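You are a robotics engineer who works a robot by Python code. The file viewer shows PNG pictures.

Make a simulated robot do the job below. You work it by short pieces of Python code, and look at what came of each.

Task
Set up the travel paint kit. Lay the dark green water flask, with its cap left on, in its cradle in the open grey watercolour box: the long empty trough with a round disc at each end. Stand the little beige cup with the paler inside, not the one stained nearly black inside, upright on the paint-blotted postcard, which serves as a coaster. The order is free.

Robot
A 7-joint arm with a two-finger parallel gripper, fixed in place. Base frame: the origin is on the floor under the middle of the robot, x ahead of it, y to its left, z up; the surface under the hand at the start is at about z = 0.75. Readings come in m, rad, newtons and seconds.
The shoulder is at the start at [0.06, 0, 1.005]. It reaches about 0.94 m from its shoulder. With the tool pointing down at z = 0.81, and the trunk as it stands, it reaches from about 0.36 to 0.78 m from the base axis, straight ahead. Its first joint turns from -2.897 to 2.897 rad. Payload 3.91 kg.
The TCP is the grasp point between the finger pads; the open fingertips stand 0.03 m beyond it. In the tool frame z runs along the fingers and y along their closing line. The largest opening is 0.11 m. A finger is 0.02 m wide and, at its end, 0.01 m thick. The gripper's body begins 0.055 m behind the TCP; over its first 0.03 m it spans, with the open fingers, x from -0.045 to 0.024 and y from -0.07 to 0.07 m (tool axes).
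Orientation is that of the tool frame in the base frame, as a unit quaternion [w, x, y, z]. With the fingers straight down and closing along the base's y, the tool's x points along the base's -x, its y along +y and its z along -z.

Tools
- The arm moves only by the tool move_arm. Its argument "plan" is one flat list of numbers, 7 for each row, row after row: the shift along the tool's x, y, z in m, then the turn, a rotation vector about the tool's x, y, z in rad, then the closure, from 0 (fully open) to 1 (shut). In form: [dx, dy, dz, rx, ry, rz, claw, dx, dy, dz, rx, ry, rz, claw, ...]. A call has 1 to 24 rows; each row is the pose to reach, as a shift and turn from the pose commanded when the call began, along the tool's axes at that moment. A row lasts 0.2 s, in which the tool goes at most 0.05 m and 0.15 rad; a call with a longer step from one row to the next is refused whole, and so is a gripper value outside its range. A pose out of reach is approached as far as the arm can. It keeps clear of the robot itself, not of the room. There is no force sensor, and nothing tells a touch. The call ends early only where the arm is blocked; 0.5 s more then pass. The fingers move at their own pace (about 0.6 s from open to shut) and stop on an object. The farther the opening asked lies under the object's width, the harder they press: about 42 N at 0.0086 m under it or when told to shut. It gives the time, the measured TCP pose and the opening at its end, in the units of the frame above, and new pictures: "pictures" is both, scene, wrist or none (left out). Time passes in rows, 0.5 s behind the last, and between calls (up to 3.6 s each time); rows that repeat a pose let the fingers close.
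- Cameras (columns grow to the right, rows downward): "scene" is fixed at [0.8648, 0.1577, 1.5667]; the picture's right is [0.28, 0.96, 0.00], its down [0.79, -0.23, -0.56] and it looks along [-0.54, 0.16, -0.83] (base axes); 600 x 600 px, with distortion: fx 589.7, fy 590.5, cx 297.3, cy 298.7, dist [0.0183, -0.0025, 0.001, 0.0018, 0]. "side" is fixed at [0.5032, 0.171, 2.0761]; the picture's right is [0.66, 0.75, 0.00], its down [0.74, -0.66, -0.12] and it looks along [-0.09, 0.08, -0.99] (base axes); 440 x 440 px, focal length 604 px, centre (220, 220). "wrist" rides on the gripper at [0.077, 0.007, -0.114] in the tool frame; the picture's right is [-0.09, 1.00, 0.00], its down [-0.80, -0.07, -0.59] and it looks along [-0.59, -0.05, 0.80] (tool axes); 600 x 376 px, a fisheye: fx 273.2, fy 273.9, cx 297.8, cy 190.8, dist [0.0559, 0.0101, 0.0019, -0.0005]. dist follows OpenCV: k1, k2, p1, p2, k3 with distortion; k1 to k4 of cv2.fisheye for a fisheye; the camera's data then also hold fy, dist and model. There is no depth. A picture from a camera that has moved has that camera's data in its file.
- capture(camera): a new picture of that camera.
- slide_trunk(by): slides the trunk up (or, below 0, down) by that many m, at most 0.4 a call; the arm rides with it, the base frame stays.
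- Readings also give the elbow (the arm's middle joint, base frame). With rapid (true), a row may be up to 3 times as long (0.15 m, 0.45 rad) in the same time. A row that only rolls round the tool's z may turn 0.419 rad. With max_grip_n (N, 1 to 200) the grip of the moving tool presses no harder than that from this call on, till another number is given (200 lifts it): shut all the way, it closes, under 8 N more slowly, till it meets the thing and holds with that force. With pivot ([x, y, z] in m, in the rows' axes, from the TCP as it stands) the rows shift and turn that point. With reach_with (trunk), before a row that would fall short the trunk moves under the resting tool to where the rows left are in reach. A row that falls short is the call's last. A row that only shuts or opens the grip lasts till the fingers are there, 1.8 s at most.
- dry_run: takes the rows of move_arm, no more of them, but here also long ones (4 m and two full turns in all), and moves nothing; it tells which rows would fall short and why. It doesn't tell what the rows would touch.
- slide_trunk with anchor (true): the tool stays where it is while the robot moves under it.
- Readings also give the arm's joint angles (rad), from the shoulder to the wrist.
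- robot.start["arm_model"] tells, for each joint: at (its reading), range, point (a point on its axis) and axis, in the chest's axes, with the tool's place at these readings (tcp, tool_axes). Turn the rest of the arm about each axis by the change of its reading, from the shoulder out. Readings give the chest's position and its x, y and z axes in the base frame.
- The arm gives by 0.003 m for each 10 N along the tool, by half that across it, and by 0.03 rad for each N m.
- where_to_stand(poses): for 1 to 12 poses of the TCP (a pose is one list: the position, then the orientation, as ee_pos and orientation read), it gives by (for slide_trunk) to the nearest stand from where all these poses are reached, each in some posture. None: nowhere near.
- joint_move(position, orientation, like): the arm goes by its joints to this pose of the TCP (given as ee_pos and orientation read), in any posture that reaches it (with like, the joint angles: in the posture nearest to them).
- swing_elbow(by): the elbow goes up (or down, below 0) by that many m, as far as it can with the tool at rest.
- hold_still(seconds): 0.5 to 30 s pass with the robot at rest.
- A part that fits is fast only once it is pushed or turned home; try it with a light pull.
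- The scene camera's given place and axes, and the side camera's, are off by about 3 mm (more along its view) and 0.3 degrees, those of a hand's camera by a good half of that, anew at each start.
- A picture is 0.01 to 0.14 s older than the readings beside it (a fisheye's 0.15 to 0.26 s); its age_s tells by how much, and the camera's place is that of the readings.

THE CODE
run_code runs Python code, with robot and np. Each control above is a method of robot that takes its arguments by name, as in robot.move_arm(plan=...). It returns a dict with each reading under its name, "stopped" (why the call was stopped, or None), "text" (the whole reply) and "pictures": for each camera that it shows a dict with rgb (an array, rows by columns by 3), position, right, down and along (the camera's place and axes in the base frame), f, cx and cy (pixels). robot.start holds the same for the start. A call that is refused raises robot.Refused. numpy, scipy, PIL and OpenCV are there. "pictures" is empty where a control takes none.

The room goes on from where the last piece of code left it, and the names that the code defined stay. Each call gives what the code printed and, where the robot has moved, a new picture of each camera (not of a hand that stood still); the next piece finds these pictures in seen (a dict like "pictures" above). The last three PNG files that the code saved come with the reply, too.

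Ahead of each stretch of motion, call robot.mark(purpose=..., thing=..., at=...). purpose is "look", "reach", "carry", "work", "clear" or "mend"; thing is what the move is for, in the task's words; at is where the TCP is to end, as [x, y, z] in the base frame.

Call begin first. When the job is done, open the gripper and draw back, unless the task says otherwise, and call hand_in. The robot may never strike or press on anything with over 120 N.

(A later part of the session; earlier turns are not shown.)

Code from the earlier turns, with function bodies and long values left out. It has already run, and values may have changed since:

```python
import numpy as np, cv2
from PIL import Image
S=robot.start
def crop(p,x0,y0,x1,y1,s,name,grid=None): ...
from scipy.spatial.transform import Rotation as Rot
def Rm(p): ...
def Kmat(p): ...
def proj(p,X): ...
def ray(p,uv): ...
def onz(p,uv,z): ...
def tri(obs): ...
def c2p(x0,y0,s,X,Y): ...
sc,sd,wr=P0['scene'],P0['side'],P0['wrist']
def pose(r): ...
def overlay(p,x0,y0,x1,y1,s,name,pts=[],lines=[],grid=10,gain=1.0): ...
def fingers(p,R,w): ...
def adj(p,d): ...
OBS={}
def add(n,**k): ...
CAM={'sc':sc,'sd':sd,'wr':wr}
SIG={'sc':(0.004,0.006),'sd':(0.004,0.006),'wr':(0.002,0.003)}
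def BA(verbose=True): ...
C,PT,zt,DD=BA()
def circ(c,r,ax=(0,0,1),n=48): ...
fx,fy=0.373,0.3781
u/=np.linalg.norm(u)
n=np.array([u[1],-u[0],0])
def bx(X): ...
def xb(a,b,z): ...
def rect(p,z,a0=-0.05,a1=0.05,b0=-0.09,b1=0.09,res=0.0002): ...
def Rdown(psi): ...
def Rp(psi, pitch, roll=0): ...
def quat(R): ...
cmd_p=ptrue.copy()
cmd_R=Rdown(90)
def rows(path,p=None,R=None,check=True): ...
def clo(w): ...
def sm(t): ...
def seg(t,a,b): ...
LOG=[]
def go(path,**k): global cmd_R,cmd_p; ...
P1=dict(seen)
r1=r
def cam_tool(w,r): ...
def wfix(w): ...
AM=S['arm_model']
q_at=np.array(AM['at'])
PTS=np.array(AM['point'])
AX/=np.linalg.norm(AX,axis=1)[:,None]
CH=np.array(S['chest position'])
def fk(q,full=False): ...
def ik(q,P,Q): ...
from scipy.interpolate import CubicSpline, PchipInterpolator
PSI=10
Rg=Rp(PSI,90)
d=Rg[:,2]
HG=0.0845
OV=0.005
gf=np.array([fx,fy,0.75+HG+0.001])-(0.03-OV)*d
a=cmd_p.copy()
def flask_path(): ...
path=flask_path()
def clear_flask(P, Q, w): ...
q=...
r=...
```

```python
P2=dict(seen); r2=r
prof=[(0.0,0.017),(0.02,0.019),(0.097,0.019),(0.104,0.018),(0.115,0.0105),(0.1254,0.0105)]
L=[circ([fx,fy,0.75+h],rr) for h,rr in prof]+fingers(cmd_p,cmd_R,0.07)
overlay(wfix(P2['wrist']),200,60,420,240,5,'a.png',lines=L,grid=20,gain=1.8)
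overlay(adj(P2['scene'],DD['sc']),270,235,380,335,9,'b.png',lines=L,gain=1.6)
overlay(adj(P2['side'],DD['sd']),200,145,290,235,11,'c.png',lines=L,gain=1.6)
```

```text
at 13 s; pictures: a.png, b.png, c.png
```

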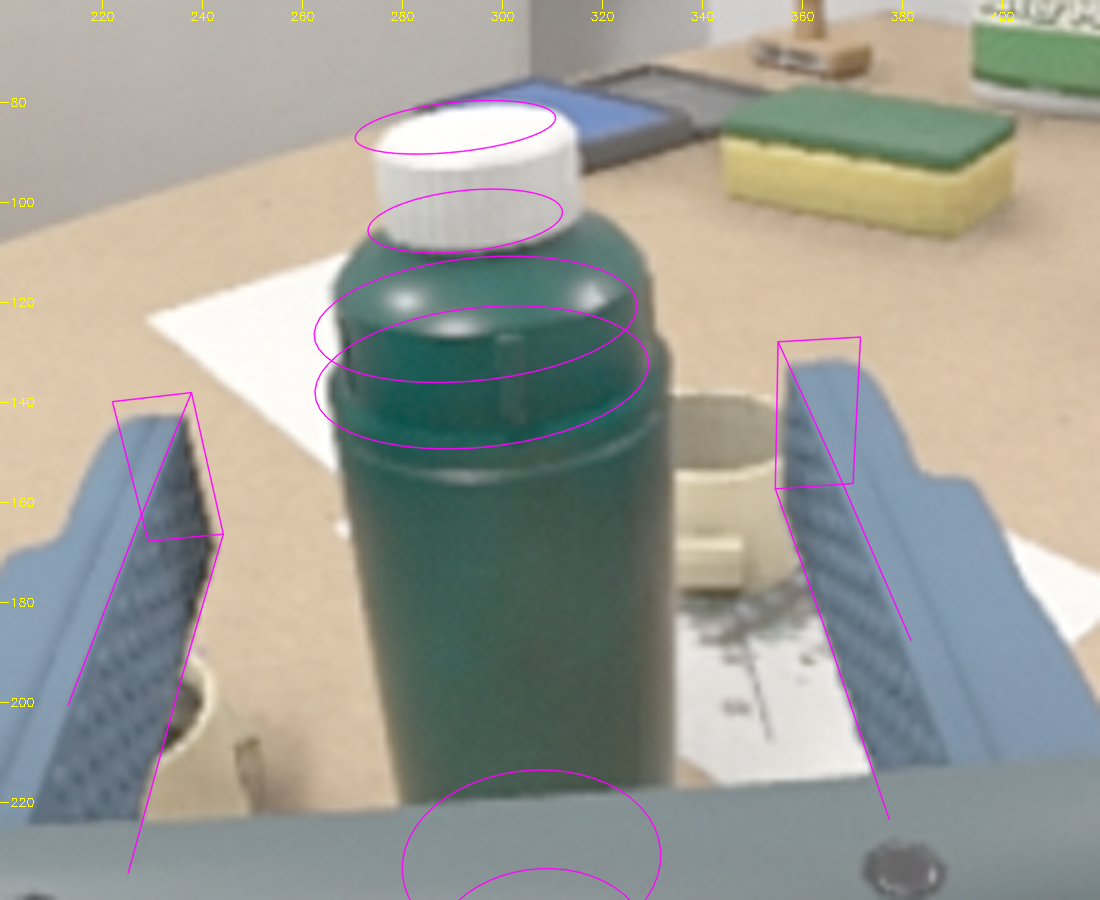

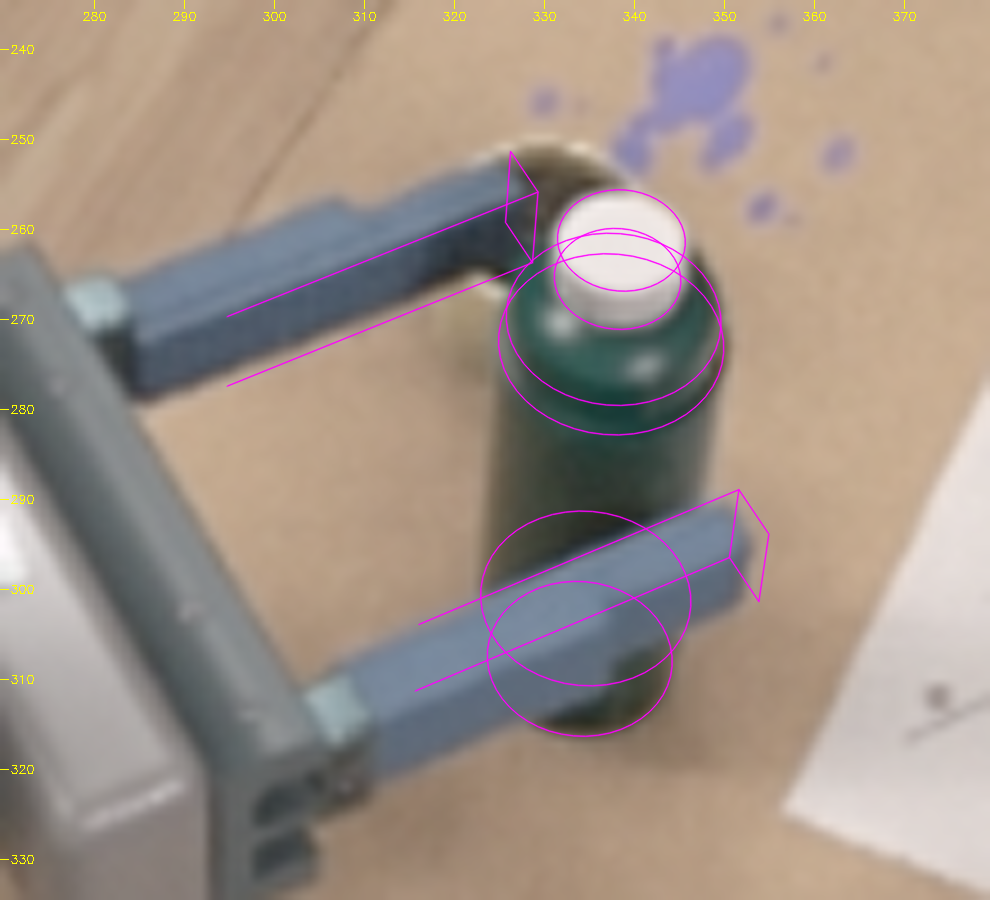

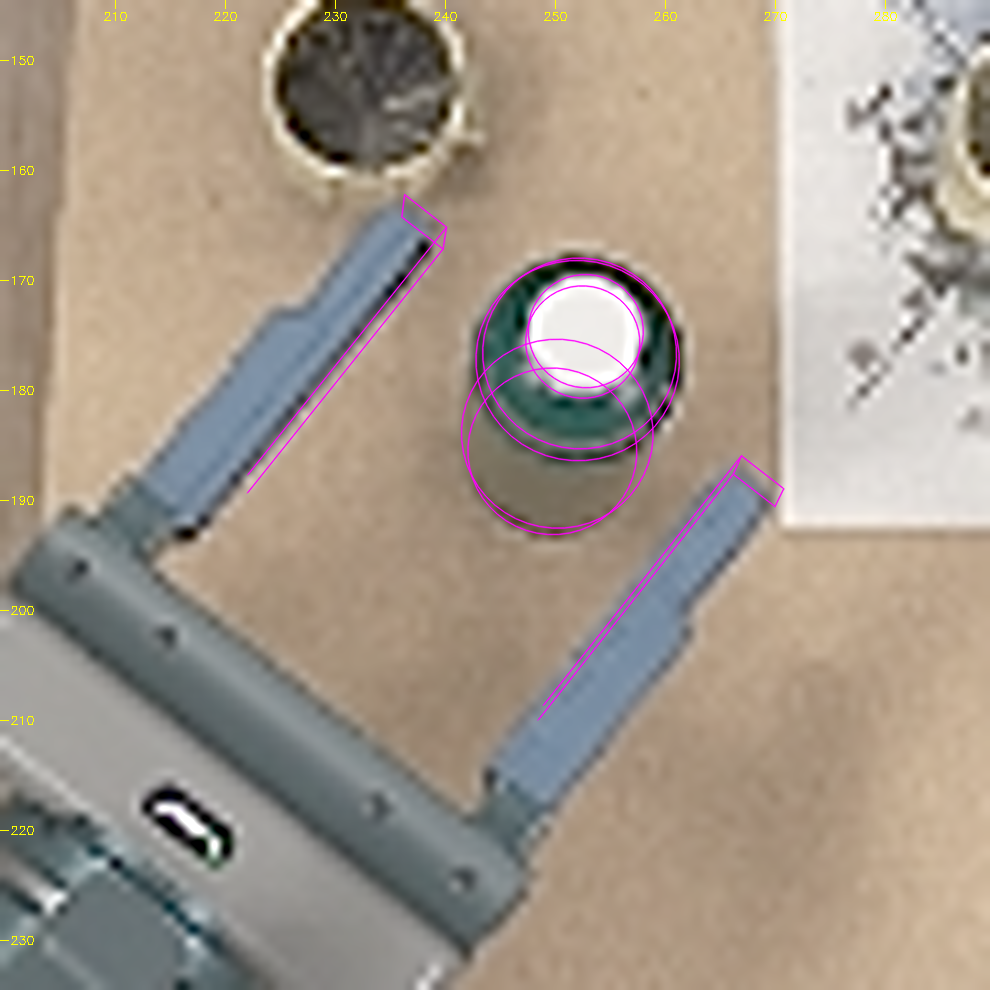

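```python
g2=cmd_p+cmd_R@np.array([-0.0005,0.0015,0.001])
robot.mark(purpose='reach',thing='dark green water flask',at=g2.tolist())
r=go([(g2,cmd_R,clo(0.055)),(g2,cmd_R,1.0)],max_grip_n=30,pictures='both')
```

```text
rows 2 max step [0.0019 0.    ]
clock: 14.3
ee_pos: [0.3776, 0.3552, 0.8346]
orientation: [0.542, -0.457, -0.539, -0.454]
width: 0.0391
joint angles: [-0.019, 1.054, 0.422, 2.135, 1.646, 1.208, -0.028]
elbow: [0.4069, 0.0226, 1.1619]
joints allow a turn about the tool's z of: [2.967, -2.967]
trunk travel left (down, up): [-0.45, 0.16]
chest position: [0.001, 0.0003, 1.0053]
chest axes: [[1.0, 0.0, 0.0], [0.0, 1.0, -0.0001], [0.0, 0.0001, 1.0]]
err pos [-0.001   0.0005 -0.0004] rot [-0.0005  0.006  -0.0043]
at 14 s; pictures: scene, wrist, side
```

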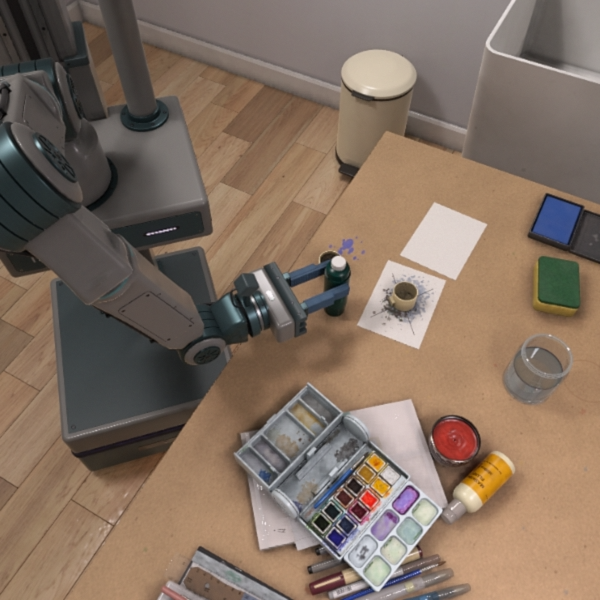

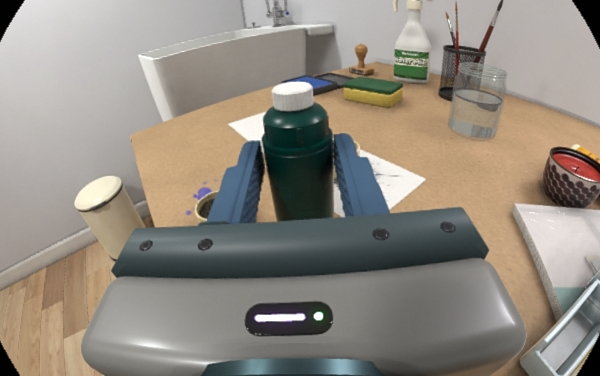

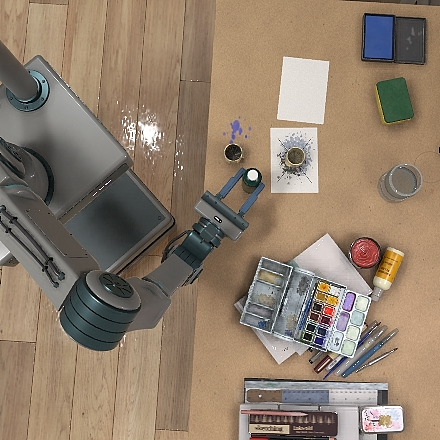

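```python
P3=dict(seen); r3=r
FC=np.array([-0.0222,0,0.025])   # flask centre in the tool frame
PSIB=np.degrees(np.arctan2(n[1],n[0])); ROLL=10
Rf=Rp(PSIB,0,ROLL)
def tcp_for(center,R): return center-R@FC
hov=tcp_for(xb(0,0,0.835),Rf)
a=cmd_p.copy()
def carry_path():
    T=[0,0.2,0.45,0.72,1.0]
    K=[a,a+[0.004,-0.002,0.04],np.array([0.46,0.335,0.915]),hov+[-0.035,0.012,0.04],hov]
    cs=CubicSpline(T,np.array(K),bc_type='clamped')
    N=19; out=[]
    for i in range(1,N+1):
        t=i/N
        s=np.interp(t,[0.08,0.18,0.80,0.92],[0,0.06,0.94,1])
        out.append((cs(t),Rp(PSI+(PSIB-PSI)*s,90*(1-s),ROLL*s),1.0))
    return out
path=carry_path(); rows(path)
q=np.array(r['joint angles'])
for P,Q,c in path:
    q=ik(q,P,Q); b=P+Q@np.array([-0.085,0,0.025]); low=b[2]-0.0195*np.sqrt(1-Q[2,0]**2)
    print(P,np.round(q,2),'bottom',bx(b),'low',round(low,3))
print(robot.dry_run(plan=rows(path+[(hov-[0,0,0.052],Rf,1.0)]))['text'])
```

```text
rows 19 max step [0.0273 0.1236]
[0.3781 0.3547 0.8392] [-0.02  1.05  0.42  2.14  1.64  1.21 -0.02] bottom [-0.1665  0.2184  0.7542] low 0.754
[0.3777 0.3545 0.8497] [-0.02  1.    0.43  2.15  1.64  1.19  0.  ] bottom [-0.1679  0.2166  0.7642] low 0.764
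[0.379  0.3538 0.8636] [-0.03  0.93  0.42  2.17  1.63  1.15  0.07] bottom [-0.1688  0.2114  0.777 ] low 0.776
[0.384  0.3524 0.8777] [-0.04  0.84  0.41  2.16  1.58  1.1   0.18] bottom [-0.1681  0.2005  0.7898] low 0.787
[0.3937 0.35   0.8899] [-0.07  0.75  0.38  2.13  1.49  1.03  0.33] bottom [-0.1645  0.1838  0.8013] low 0.796
[0.4077 0.3467 0.8999] [-0.11  0.68  0.34  2.07  1.36  0.99  0.5 ] bottom [-0.1569  0.164   0.8119] low 0.804
[0.4256 0.3427 0.9077] [-0.16  0.64  0.29  1.99  1.21  0.97  0.68] bottom [-0.1458  0.1416  0.8214] low 0.812
[0.447  0.3379 0.913 ] [-0.21  0.63  0.22  1.9   1.06  0.98  0.84] bottom [-0.1315  0.117   0.8297] low 0.818
[0.4712 0.3325 0.9161] [-0.27  0.63  0.16  1.78  0.9   1.01  0.99] bottom [-0.1144  0.0907  0.8368] low 0.824
[0.4974 0.3267 0.9167] [-0.33  0.66  0.09  1.66  0.76  1.06  1.11] bottom [-0.0953  0.0636  0.8427] low 0.828
[0.524  0.3207 0.915 ] [-0.38  0.7   0.03  1.54  0.64  1.12  1.2 ] bottom [-0.0755  0.0367  0.8472] low 0.831
[0.5493 0.3149 0.9111] [-0.43  0.75 -0.02  1.41  0.53  1.17  1.28] bottom [-0.0561  0.0113  0.8505] low 0.833
[0.5717 0.3094 0.905 ] [-0.47  0.81 -0.08  1.29  0.43  1.23  1.33] bottom [-0.0385 -0.0115  0.8524] low 0.834
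[0.5898 0.3047 0.8968] [-0.52  0.86 -0.13  1.2   0.34  1.27  1.38] bottom [-0.0239 -0.0304  0.8529] low 0.834
[0.6028 0.3008 0.8871] [-0.56  0.91 -0.18  1.13  0.26  1.29  1.41] bottom [-0.013  -0.045   0.8526] low 0.833
[0.6114 0.2979 0.8771] [-0.58  0.95 -0.2   1.09  0.22  1.3   1.43] bottom [-0.0062 -0.0537  0.8473] low 0.828
[0.6165 0.2958 0.8683] [-0.59  0.97 -0.22  1.06  0.19  1.3   1.43] bottom [-0.0021 -0.0593  0.842 ] low 0.823
[0.619  0.2945 0.862 ] [-0.6   0.99 -0.22  1.05  0.18  1.29  1.44] bottom [-0.0003 -0.0621  0.8374] low 0.818
[0.6196 0.2941 0.8596] [-0.59  0.99 -0.22  1.05  0.18  1.29  1.44] bottom [ 0.     -0.0628  0.835 ] low 0.816
rows 20 max step [0.052  0.1236]
every row is in reach
at 14 s; pictures: scene, wrist, side
```

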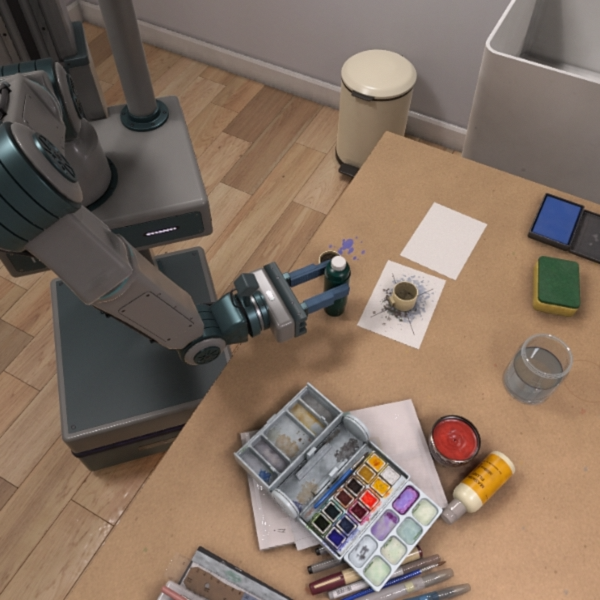

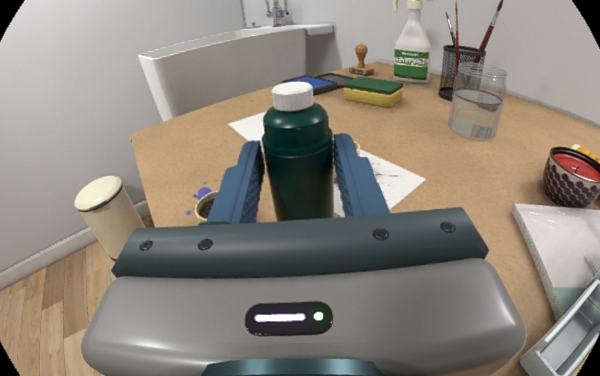

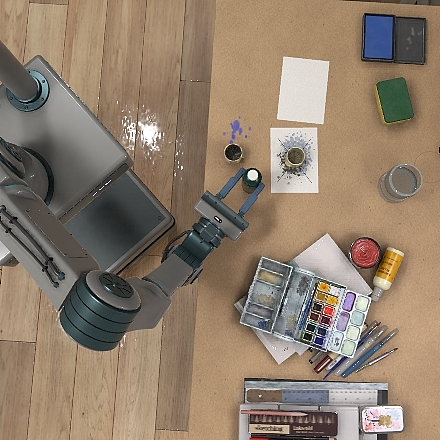

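```python
via=tcp_for(xb(-0.055,0.008,0.858),Rf)
def carry_path():
    T=[0,0.24,0.52,0.78,1.0]
    K=[a,a+[0.004,-0.002,0.038],np.array([0.445,0.330,0.902]),via+[-0.04,0.018,0.014],via]
    cs=CubicSpline(T,np.array(K),bc_type='clamped')
    N=18; out=[]
    for i in range(1,N+1):
        t=i/N
        s=np.interp(t,[0.08,0.18,0.88,1.0],[0,0.055,0.945,1])
        out.append((cs(t),Rp(PSI+(PSIB-PSI)*s,90*(1-s),ROLL*s),1.0))
    return out
path=carry_path(); ok=True
for P,Q,c in path:
    b=P+Q@np.array([-0.085,0,0.025]); low=b[2]-0.0195*np.sqrt(max(0,1-Q[2,0]**2)); B=bx(b)
    if B[0]>-0.125 and B[1]<0.11 and low<0.805: ok=False
    print(np.round(B,3),round(low,3),end=' | ')
if ok:
    robot.mark(purpose='carry',thing='dark green water flask',at=via.tolist())
    r=go(path,pictures='both')
```

```text
[-0.166  0.218  0.753] 0.753 | [-0.168  0.217  0.761] 0.76 | [-0.169  0.212  0.771] 0.77 | [-0.17   0.202  0.781] 0.778 | [-0.17   0.188  0.791] 0.786 | [-0.166  0.171  0.8  ] 0.792 | [-0.16   0.152  0.808] 0.798 | [-0.152  0.131  0.815] 0.803 | [-0.142  0.109  0.821] 0.808 | [-0.132  0.085  0.827] 0.813 | [-0.12   0.061  0.833] 0.818 | [-0.109  0.037  0.839] 0.822 | [-0.097  0.014  0.844] 0.826 | [-0.085 -0.008  0.849] 0.83 | [-0.074 -0.027  0.853] 0.834 | [-0.064 -0.042  0.856] 0.837 | [-0.058 -0.051  0.856] 0.837 | [-0.055 -0.055  0.858] 0.839 | rows 18 max step [0.0201 0.1168]
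clock: 18.4
ee_pos: [0.5684, 0.2731, 0.8816]
orientation: [-0.045, 0.5, 0.862, -0.076]
width: 0.0391
joint angles: [-0.625, 0.808, -0.216, 1.349, 0.159, 1.178, 1.436]
elbow: [0.3098, 0.1685, 1.2382]
joints allow a turn about the tool's z of: [2.094, -5.061]
trunk travel left (down, up): [-0.45, 0.16]
chest position: [0.0011, 0.0004, 1.0053]
chest axes: [[1.0, 0.0, -0.0001], [0.0, 1.0, -0.0002], [0.0001, 0.0002, 1.0]]
err pos [ 0.0005 -0.0006 -0.001 ] rot [ 0.0002  0.0027 -0.0013]
at 18 s; pictures: scene, wrist, side
```

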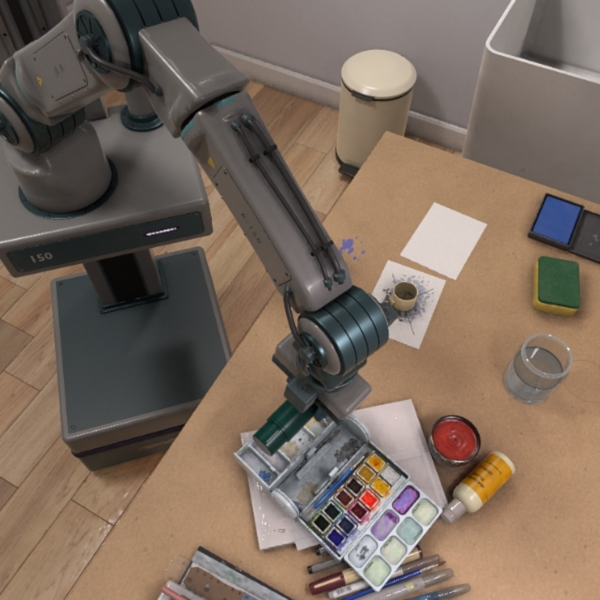

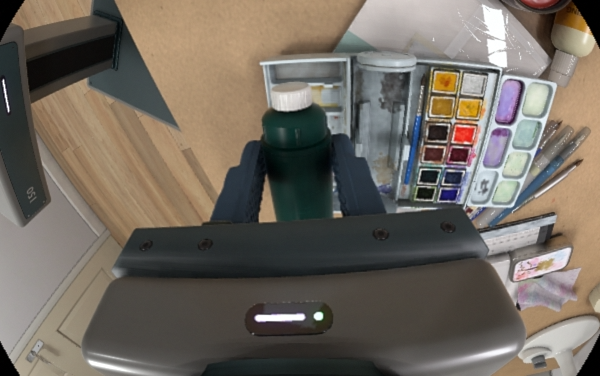

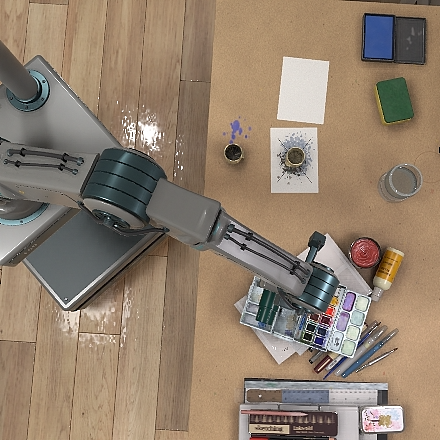

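```python
P4=dict(seen); r4=r
w4=wfix(P4['wrist'])
pts=[PT[k] for k in PT if not k.startswith('t_') and not k.startswith('pc') and k not in('cap','cup','dcup')]
overlay(w4,320,35,470,220,6,'a.png',gain=1.3)
overlay(w4,240,0,570,230,4,'b.png',pts=pts,gain=1.3,grid=20)
def flask_lines(p,R):
    return [circ(p+R@np.array([h-0.085,0,0.025]),rr,R[:,0]) for h,rr in [(0,0.017),(0.02,0.0197),(0.092,0.0197),(0.115,0.0105),(0.1254,0.0105)]]
overlay(adj(P4['scene'],DD['sc']),235,370,385,530,6,'c.png',lines=flask_lines(cmd_p,cmd_R),gain=1.5)
```

```text
at 18 s; pictures: a.png, b.png, c.png
```

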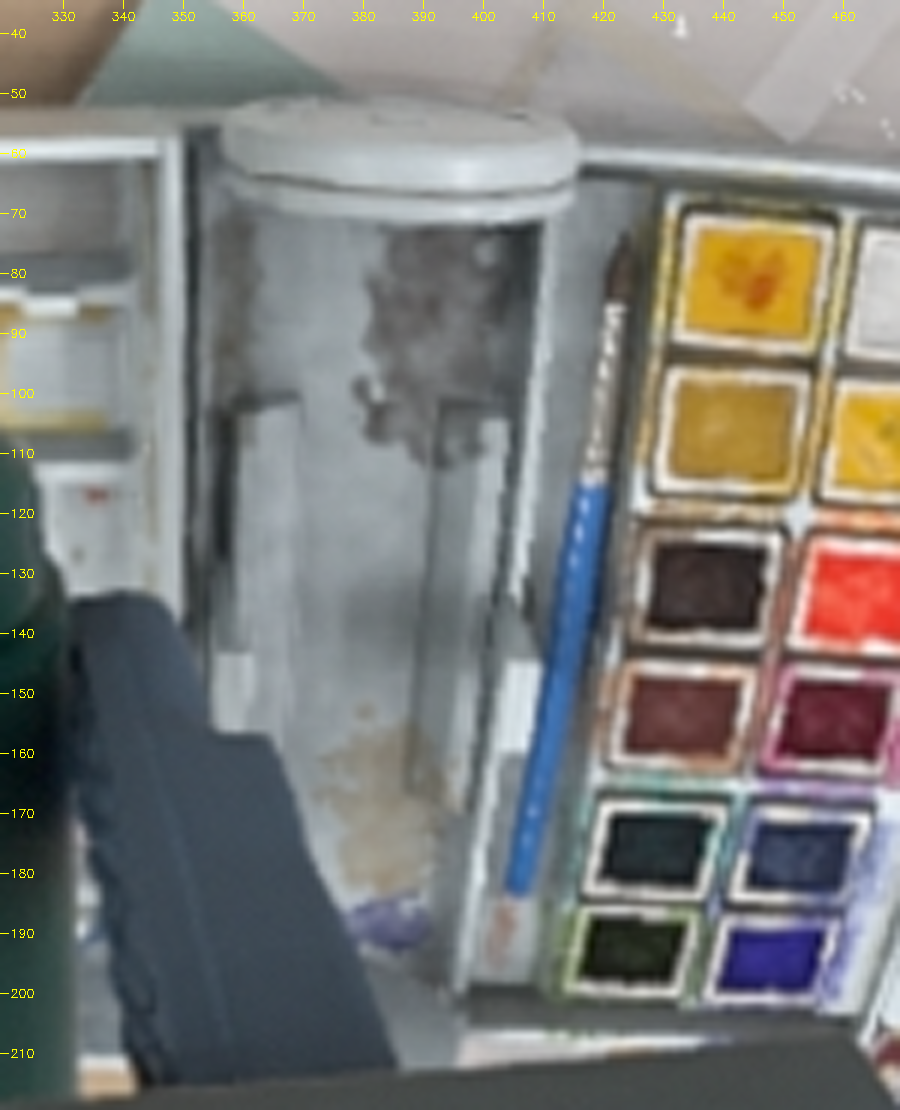

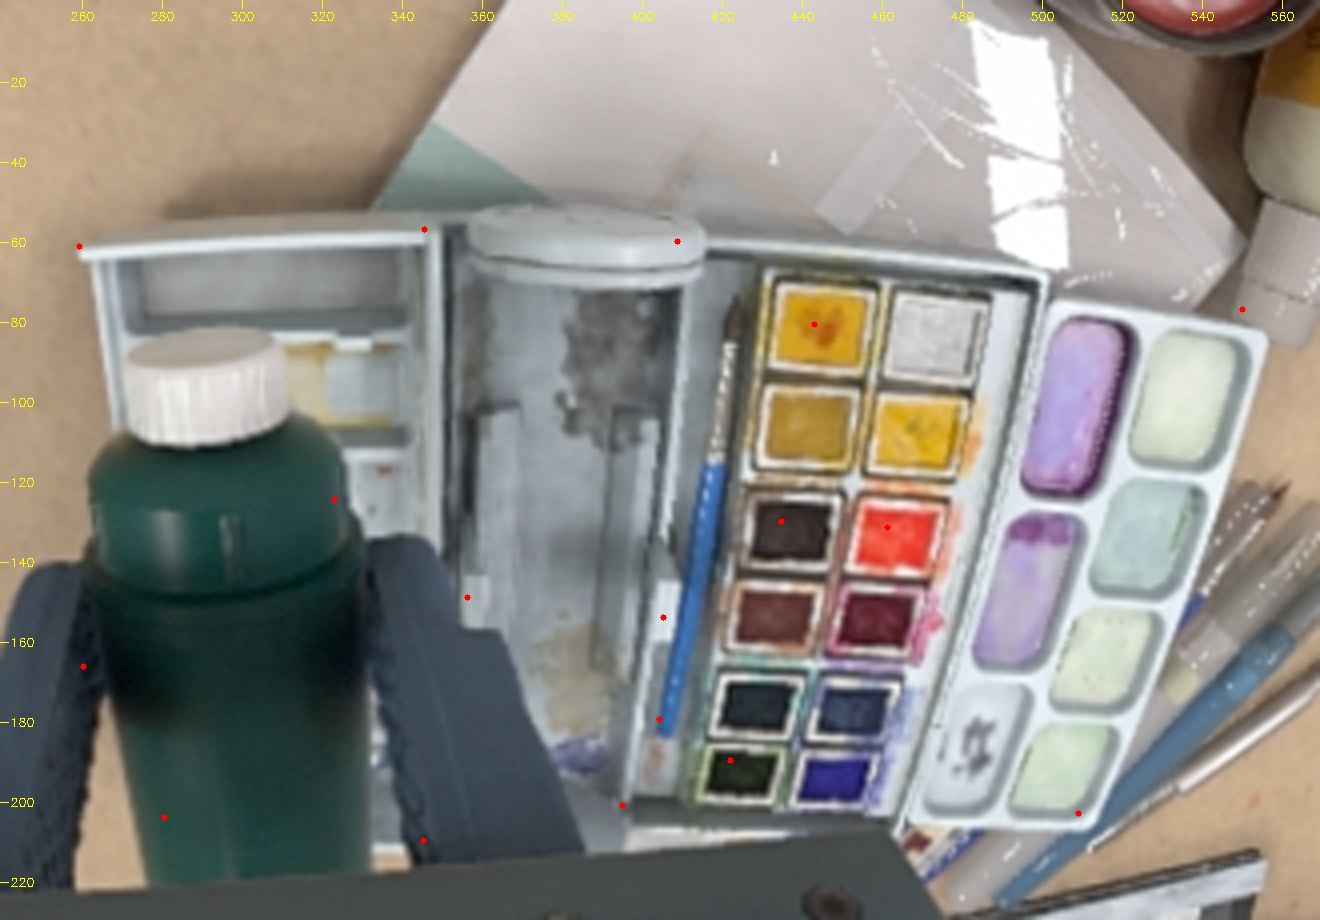

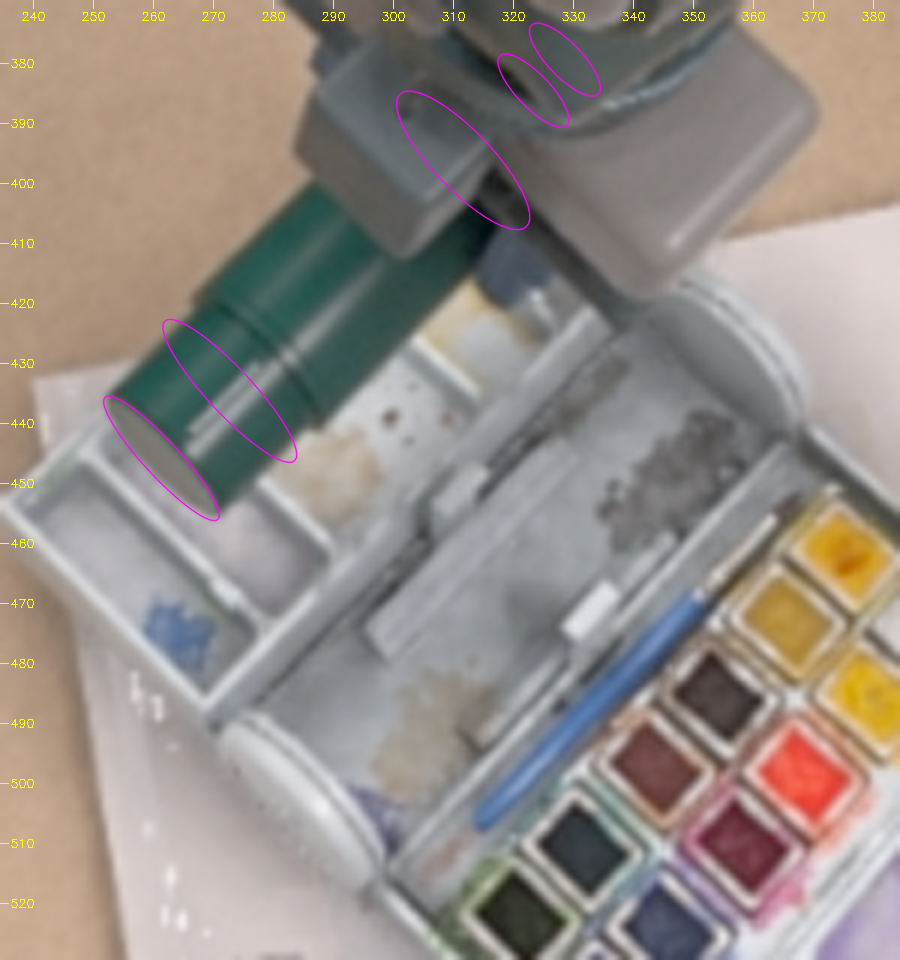

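```python
# mean mount of the hand camera from all readings
shots=[(wr,S),(P1['wrist'],r1),(LOG[2][2]['pictures']['wrist'],LOG[2][2]),(P2['wrist'],r2),(P3['wrist'],r3),(P4['wrist'],r4)]
ct=[cam_tool(w,rr) for w,rr in shots]
mp=np.mean([c[0] for c in ct],0); mR=np.mean([c[1] for c in ct],0); U,_,Vt=np.linalg.svd(mR); mR=U@Vt
print(mp,np.std([c[0] for c in ct],0)); print(mR)
mp=np.array([0.0772,0.0066,-0.114])
WT=dict(wr); WT['position']=mp; WT['right'],WT['down'],WT['along']=mR   # camera in the tool frame
overlay(dict(WT,rgb=P4['wrist']['rgb']),215,70,395,230,6,'a.png',lines=flask_lines(np.zeros(3),np.eye(3))+fingers(np.zeros(3),np.eye(3),0.0391),gain=2)
A=lambda X,Y:c2p(320,35,6,X,Y); Bq=lambda X,Y:c2p(240,0,4,X,Y)
add('lidHf',w4=A(172,146)); add('orange',w4=A(757,286)); add('red',w4=Bq(897,537)); add('blk',w4=A(706,586)); add('grn',w4=A(634,951))
add('brush',w4=A(518,887)); add('tab2',w4=A(519,706)); add('tab1',w4=A(233,696)); add('lidOf',w4=Bq(84,256)); add('trayf',w4=Bq(1269,333))
add('lidred',w4=A(97,494),sc=c2p(255,400,8,437,321),sd=c2p(255,255,10,233,353))
add('ferrule',w4=A(595,484),sc=c2p(255,400,8,772,556),sd=c2p(255,255,10,558,430))
add('brown',w4=A(683,716),sc=c2p(255,400,8,712,780),sd=c2p(255,255,10,597,617))
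add('teal',w4=A(656,850),sc=c2p(255,400,8,617,890),sd=c2p(255,255,10,560,722))
add('ochre',w4=A(733,430),sc=c2p(255,400,8,886,590),sd=c2p(255,255,10,658,417))
add('spot',w4=A(365,711),sc=c2p(255,400,8,473,643),sd=c2p(255,255,10,367,581))
CAM['w4']=w4; SIG['w4']=(0.001,0.003)
C2,PT2,zt,DD2=BA(False)
for k in DD2: print(k,DD2[k])
for k in PT2:
    if 'w4' in OBS[k] or k in('lidHn','walln','liddot'): print(k,bx(PT2[k]),{c:np.round(proj(C2[c],PT2[k])[0]-uv,1).tolist() for c,uv in OBS[k].items()})
for z,nm in [(0.776,'b.png'),(0.796,'c.png')]:
    Image.fromarray(np.hstack([rect(C2['sc'],z,-.04,.04),rect(C2['w4'],z,-.04,.04),rect(C2['sd'],z,-.04,.04)])).save(nm)
```

```text
[ 0.0778  0.0056 -0.1145] [0.0008 0.0006 0.0007]
[[-0.0877  0.9961 -0.0009]
 [-0.8009 -0.0711 -0.5946]
 [-0.5923 -0.0514  0.8041]]
sc [ 0.0017  0.0069  0.002   0.0021 -0.0055 -0.0047]
sd [ 0.0009  0.0026 -0.0041 -0.0008 -0.0018 -0.0002]
wr [ 0.0002  0.0005  0.0015  0.0033 -0.0022  0.0006]
w4 [-0.0003 -0.0001 -0.0005 -0.0003  0.0012 -0.0004]
lidHf [-0.0272  0.0727  0.7893] {'sc': [0.1, 0.0], 'sd': [0.1, 0.2], 'w4': [-0.1, -0.0]}
lidHn [-0.0274 -0.072   0.7886] {'sc': [0.1, -0.0], 'sd': [-0.1, 0.1]}
walln [ 0.0228 -0.0664  0.7792] {'sc': [-0.0, 0.0], 'sd': [0.1, -0.0]}
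tab1 [-0.0192  0.0003  0.7954] {'sc': [0.0, 0.1], 'sd': [0.1, -0.1], 'w4': [-0.1, 0.0]}
tab2 [0.0203 0.0001 0.7953] {'sc': [-0.2, 0.1], 'sd': [-0.0, -0.9], 'w4': [0.1, 0.0]}
liddot [-0.0491  0.0093  0.7669] {'sc': [-0.0, 0.0], 'sd': [0.0, -0.0]}
orange [0.0512 0.0541 0.7749] {'sc': [0.0, -0.0], 'sd': [-0.0, 0.0], 'w4': [0.0, -0.0]}
red [0.0747 0.0106 0.7763] {'sc': [0.1, -0.0], 'sd': [-0.2, 0.2], 'w4': [0.0, -0.0]}
brush [ 0.0296 -0.0444  0.7739] {'sc': [-0.4, -0.1], 'sd': [-0.0, 0.0], 'w4': [0.3, -0.1]}
blk [0.05   0.0105 0.7762] {'sc': [0.1, -0.0], 'sd': [-0.1, 0.1], 'w4': [0.0, -0.0]}
grn [ 0.05   -0.0552  0.7758] {'sc': [0.3, -0.0], 'sd': [0.2, 0.2], 'w4': [-0.3, 0.0]}
lidOf [-0.0933  0.0725  0.7884] {'sc': [-0.2, -0.0], 'sd': [0.3, 0.2], 'w4': [-0.0, -0.1]}
trayf [0.1526 0.0653 0.778 ] {'sc': [0.4, -0.2], 'sd': [-0.0, 1.0], 'w4': [-0.1, 0.0]}
lidred [-0.0389  0.0183  0.7669] {'w4': [0.0, 0.0], 'sc': [-0.0, 0.0], 'sd': [-0.0, -0.1]}
ferrule [0.0318 0.0247 0.7749] {'w4': [0.0, -0.0], 'sc': [-0.3, -0.0], 'sd': [0.4, -0.0]}
brown [ 0.0498 -0.0105  0.777 ] {'w4': [-0.0, 0.1], 'sc': [0.3, 0.1], 'sd': [-0.4, -0.1]}
teal [ 0.0498 -0.0343  0.777 ] {'w4': [-0.1, -0.0], 'sc': [0.1, -0.1], 'sd': [-0.0, 0.2]}
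ochre [0.0503 0.0339 0.7757] {'w4': [-0.1, 0.1], 'sc': [0.3, 0.0], 'sd': [-0.0, -0.1]}
spot [ 0.0031 -0.0185  0.7643] {'w4': [0.3, -0.0], 'sc': [-0.3, -0.0], 'sd': [-0.2, -0.2]}
at 18 s; pictures: a.png, b.png, c.png
```

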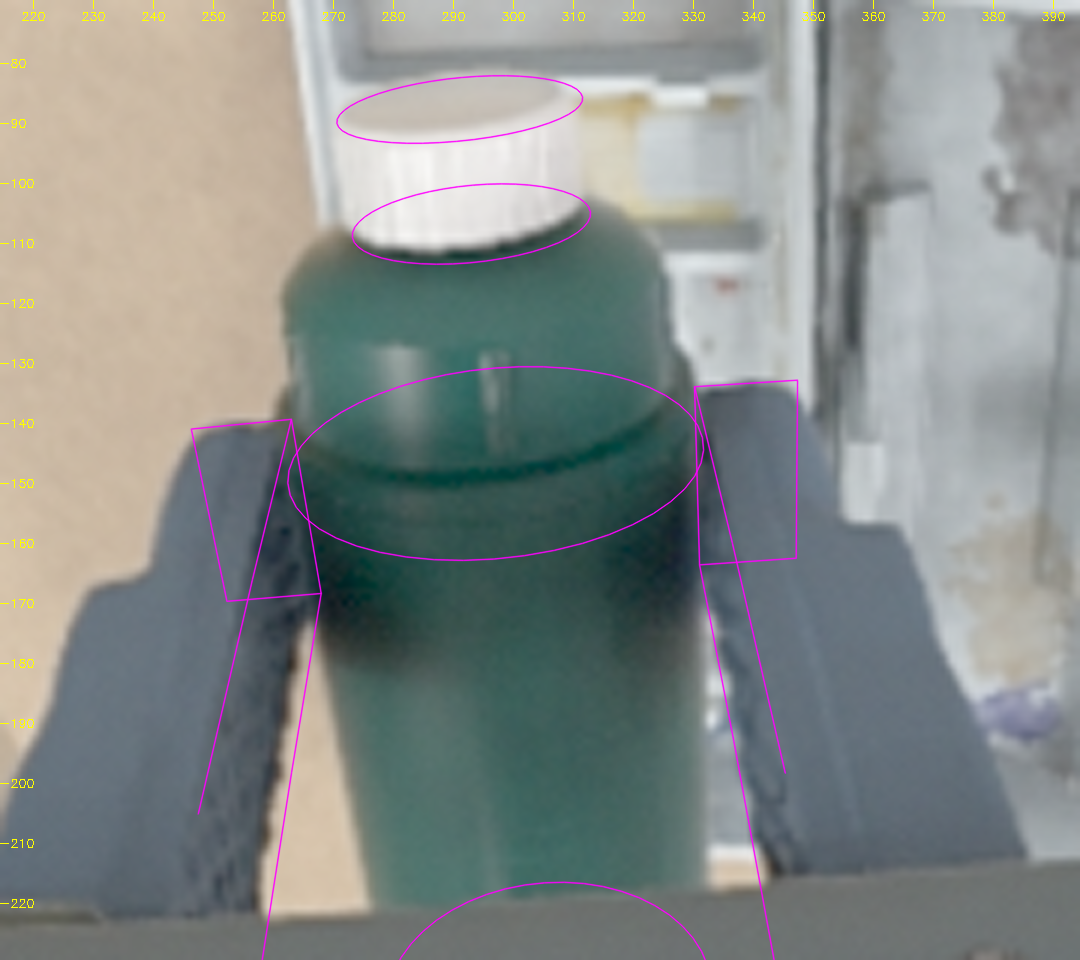

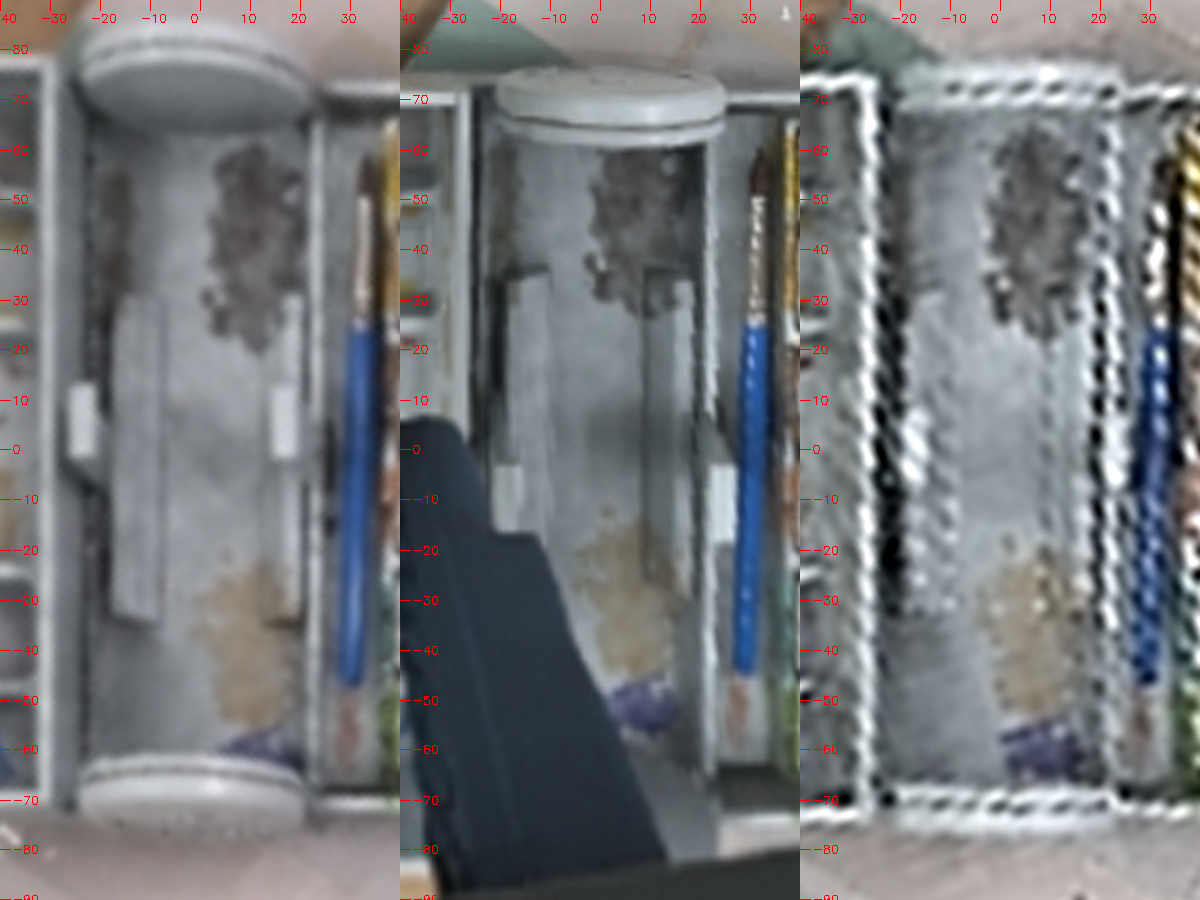

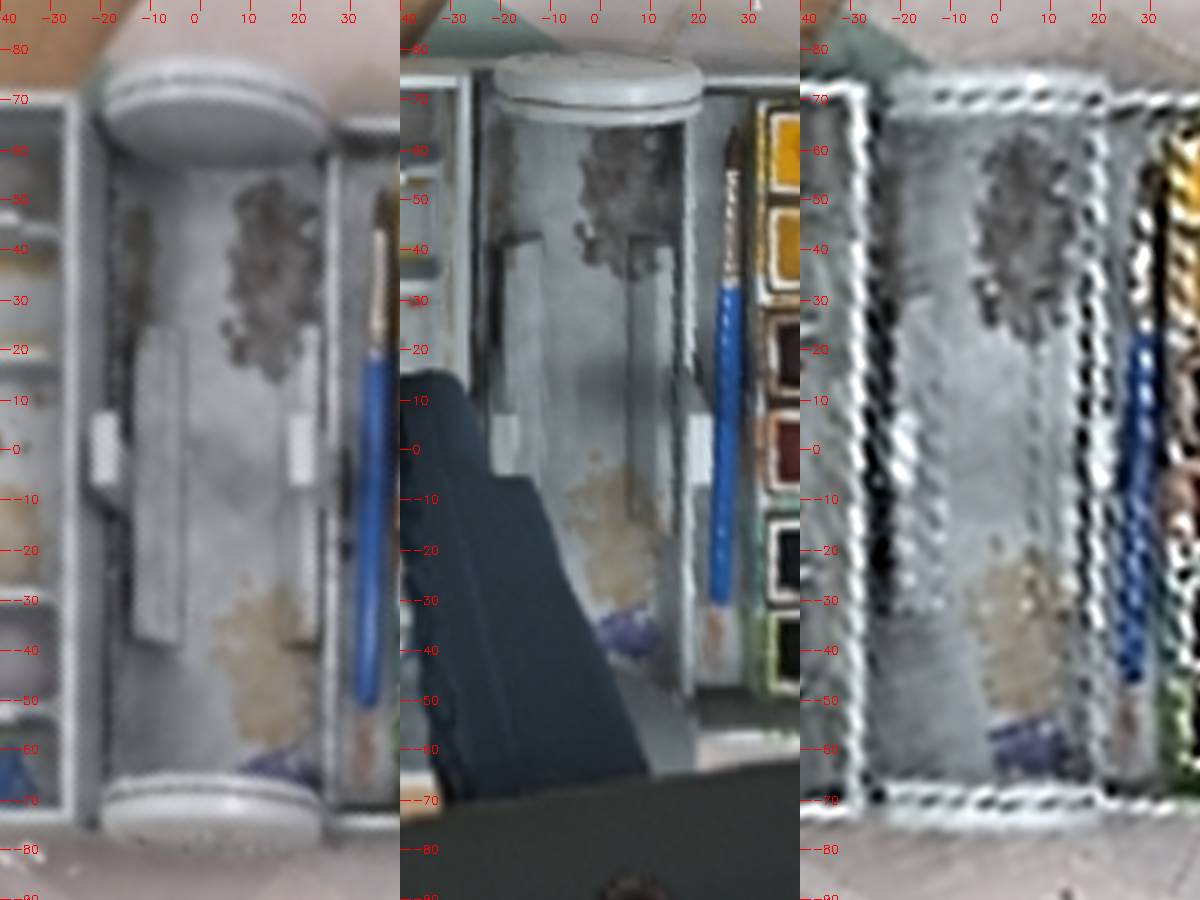

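```python
WT['position']=np.array([0.0768,0.0071,-0.114])
def tool_from_cam(w):
    R=Rm(w).T@mR; return w['position']-R@WT['position'],R
pt,Rt=tool_from_cam(C2['w4'])
print('tool by camera - cmd',pt-cmd_p,Rot.from_matrix(Rt@cmd_R.T).as_rotvec())
print('flask centre',bx(pt+Rt@FC),'ends',bx(pt+Rt@[-.085,0,.025]),bx(pt+Rt@[.0404,0,.025]))
print('cmd',bx(cmd_p+cmd_R@FC))
print('mean reading err',np.mean([pose(l[2])[0]-l[0] for l in LOG],0))
print('fk',fk(np.array(r4['joint angles']))[0]-cmd_p)
for roll in (8,10,12):
  for zc in (0.787,):
    R=Rp(PSIB,0,roll); p=tcp_for(xb(0.0005,0,zc),R)
    print(roll,zc,[np.round(bx(p+R@[0,y,0.03])[[0,2]],4).tolist() for y in (-.0295,-.026,-.0195,.0195,.023,.0295)])
```

```text
tool by camera - cmd [-0.0014  0.0003  0.001 ] [-0.0001 -0.0004 -0.0002]
flask centre [-0.0561  0.0089  0.859 ] ends [-0.0561 -0.0539  0.859 ] [-0.056   0.0715  0.859 ]
cmd [-0.055  0.008  0.858]
mean reading err [ 0.0002 -0.0002 -0.0009]
fk [ 0.0009 -0.      0.0003]
8 0.787 [[-0.0294, 0.7862], [-0.0259, 0.7857], [-0.0195, 0.7848], [0.0191, 0.7793], [0.0226, 0.7788], [0.029, 0.7779]]
10 0.787 [[-0.0294, 0.7872], [-0.026, 0.7866], [-0.0196, 0.7855], [0.0188, 0.7787], [0.0223, 0.7781], [0.0287, 0.777]]
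12 0.787 [[-0.0294, 0.7882], [-0.026, 0.7875], [-0.0196, 0.7862], [0.0185, 0.7781], [0.022, 0.7773], [0.0283, 0.776]]
at 18 s; pictures: none, as the robot has not moved
```

```python
c0=bx(cmd_p+cmd_R@FC); A0,Bb=0.0016,-0.0009
c1=np.array([A0,Bb,0.800])
N=11; path=[]
zs=PchipInterpolator([0,0.2,0.5,0.72,1.0],[c0[2],0.854,0.832,0.812,0.800])
for i in range(1,N+1):
    t=i/N; s=seg(t,0,0.6)
    R=Rp(PSIB,0,10+2*s); c=c0+(c1-c0)*s; c[2]=zs(t)
    path.append((tcp_for(xb(*c),R),R,1.0)); print(np.round(c,4),end=' ')
robot.mark(purpose='carry',thing='dark green water flask',at=path[-1][0].tolist())
r=go(path,pictures='both')
P5=r['pictures']; r5=r
print('fk',fk(np.array(r['joint angles']))[0]-cmd_p)
```

```text
[-0.0515  0.0074  0.857 ] [-0.0426  0.006   0.8545] [-0.0305  0.0042  0.8506] [-0.0178  0.0022  0.8438] [-0.0068  0.0004  0.8359] [ 0.0003 -0.0007  0.8279] [ 0.0016 -0.0009  0.8188] [ 0.0016 -0.0009  0.8116] [ 0.0016 -0.0009  0.8065] [ 0.0016 -0.0009  0.8025] [ 0.0016 -0.0009  0.8   ] rows 11 max step [0.0147 0.0078]
clock: 21.1
ee_pos: [0.6206, 0.2939, 0.8268]
orientation: [-0.051, 0.499, 0.86, -0.091]
width: 0.0391
joint angles: [-0.579, 1.068, -0.202, 1.004, 0.171, 1.295, 1.45]
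elbow: [0.3565, 0.186, 1.1582]
joints allow a turn about the tool's z of: [1.745, -4.887]
trunk travel left (down, up): [-0.45, 0.16]
chest position: [0.0009, 0.0003, 1.0054]
chest axes: [[1.0, 0.0, 0.0001], [0.0, 1.0, -0.0001], [-0.0001, 0.0001, 1.0]]
err pos [-0.0016 -0.0006  0.0023] rot [-0.0025 -0.0019 -0.0011]
fk [-0.0005  0.0003  0.0011]
at 21 s; pictures: scene, wrist, side
```

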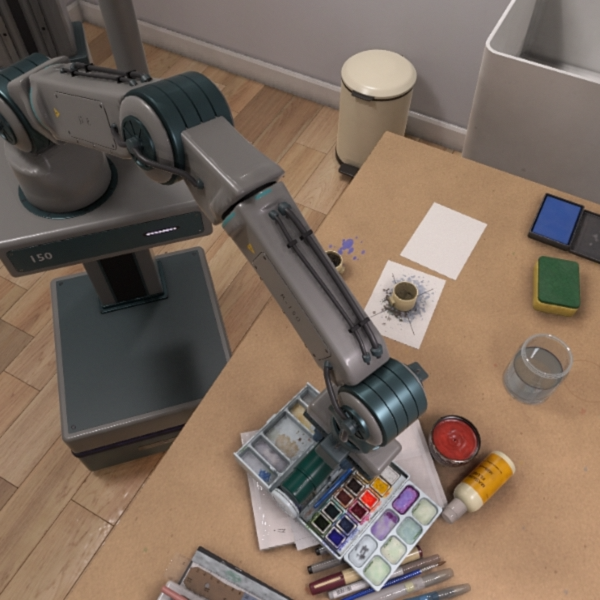

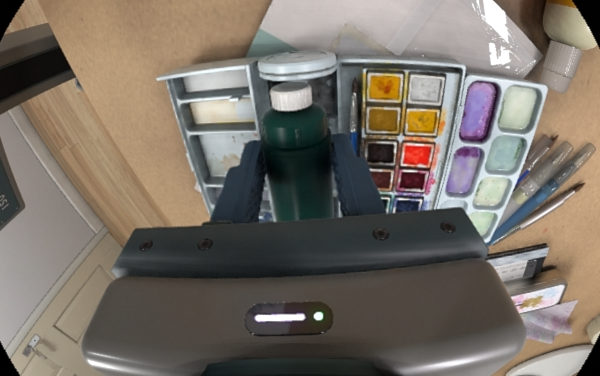

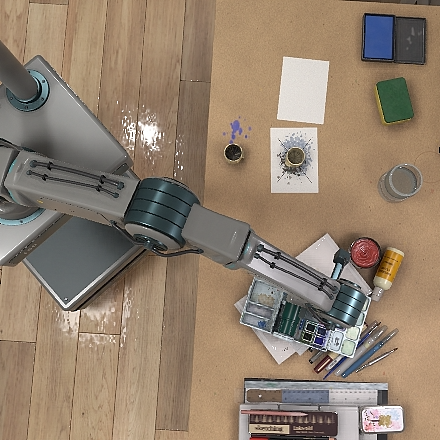

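```python
def box_lines():
    L=[circ(xb(0.0005,s*0.068,0.7845),0.0225,u) for s in(-1,1)]
    L+=[np.array([xb(a_,b_,0.789) for a_,b_ in [(-.0272,.0727),(-.0272,-.072)]])]
    for a_ in(-.0193,.0203): L.append(np.array([xb(a_+x,y,0.7955) for x,y in [(-.0025,-.0075),(.0025,-.0075),(.0025,.0075),(-.0025,.0075),(-.0025,-.0075)]]))
    return L
w5=wfix(P5['wrist'])
overlay(w5,150,30,470,230,4,'a.png',pts=[PT2[k] for k in ('lidHf','lidOf','orange','red','blk','ochre','brown','lidred')],lines=box_lines(),gain=1.6,grid=20)
overlay(adj(P5['scene'],DD2['sc']),255,410,375,530,8,'b.png',gain=1.5)
overlay(adj(P5['side'],DD2['sd']),255,275,335,355,10,'c.png',gain=1.5)
```

```text
Traceback (most recent call last):
  File "code22", line 10, in <module>
    overlay(adj(P5['side'],DD2['sd']),255,275,335,355,10,'c.png',gain=1.5)
                ~~^^^^^^^^
KeyError: 'side'
at 21 s; pictures: a.png, b.png
```

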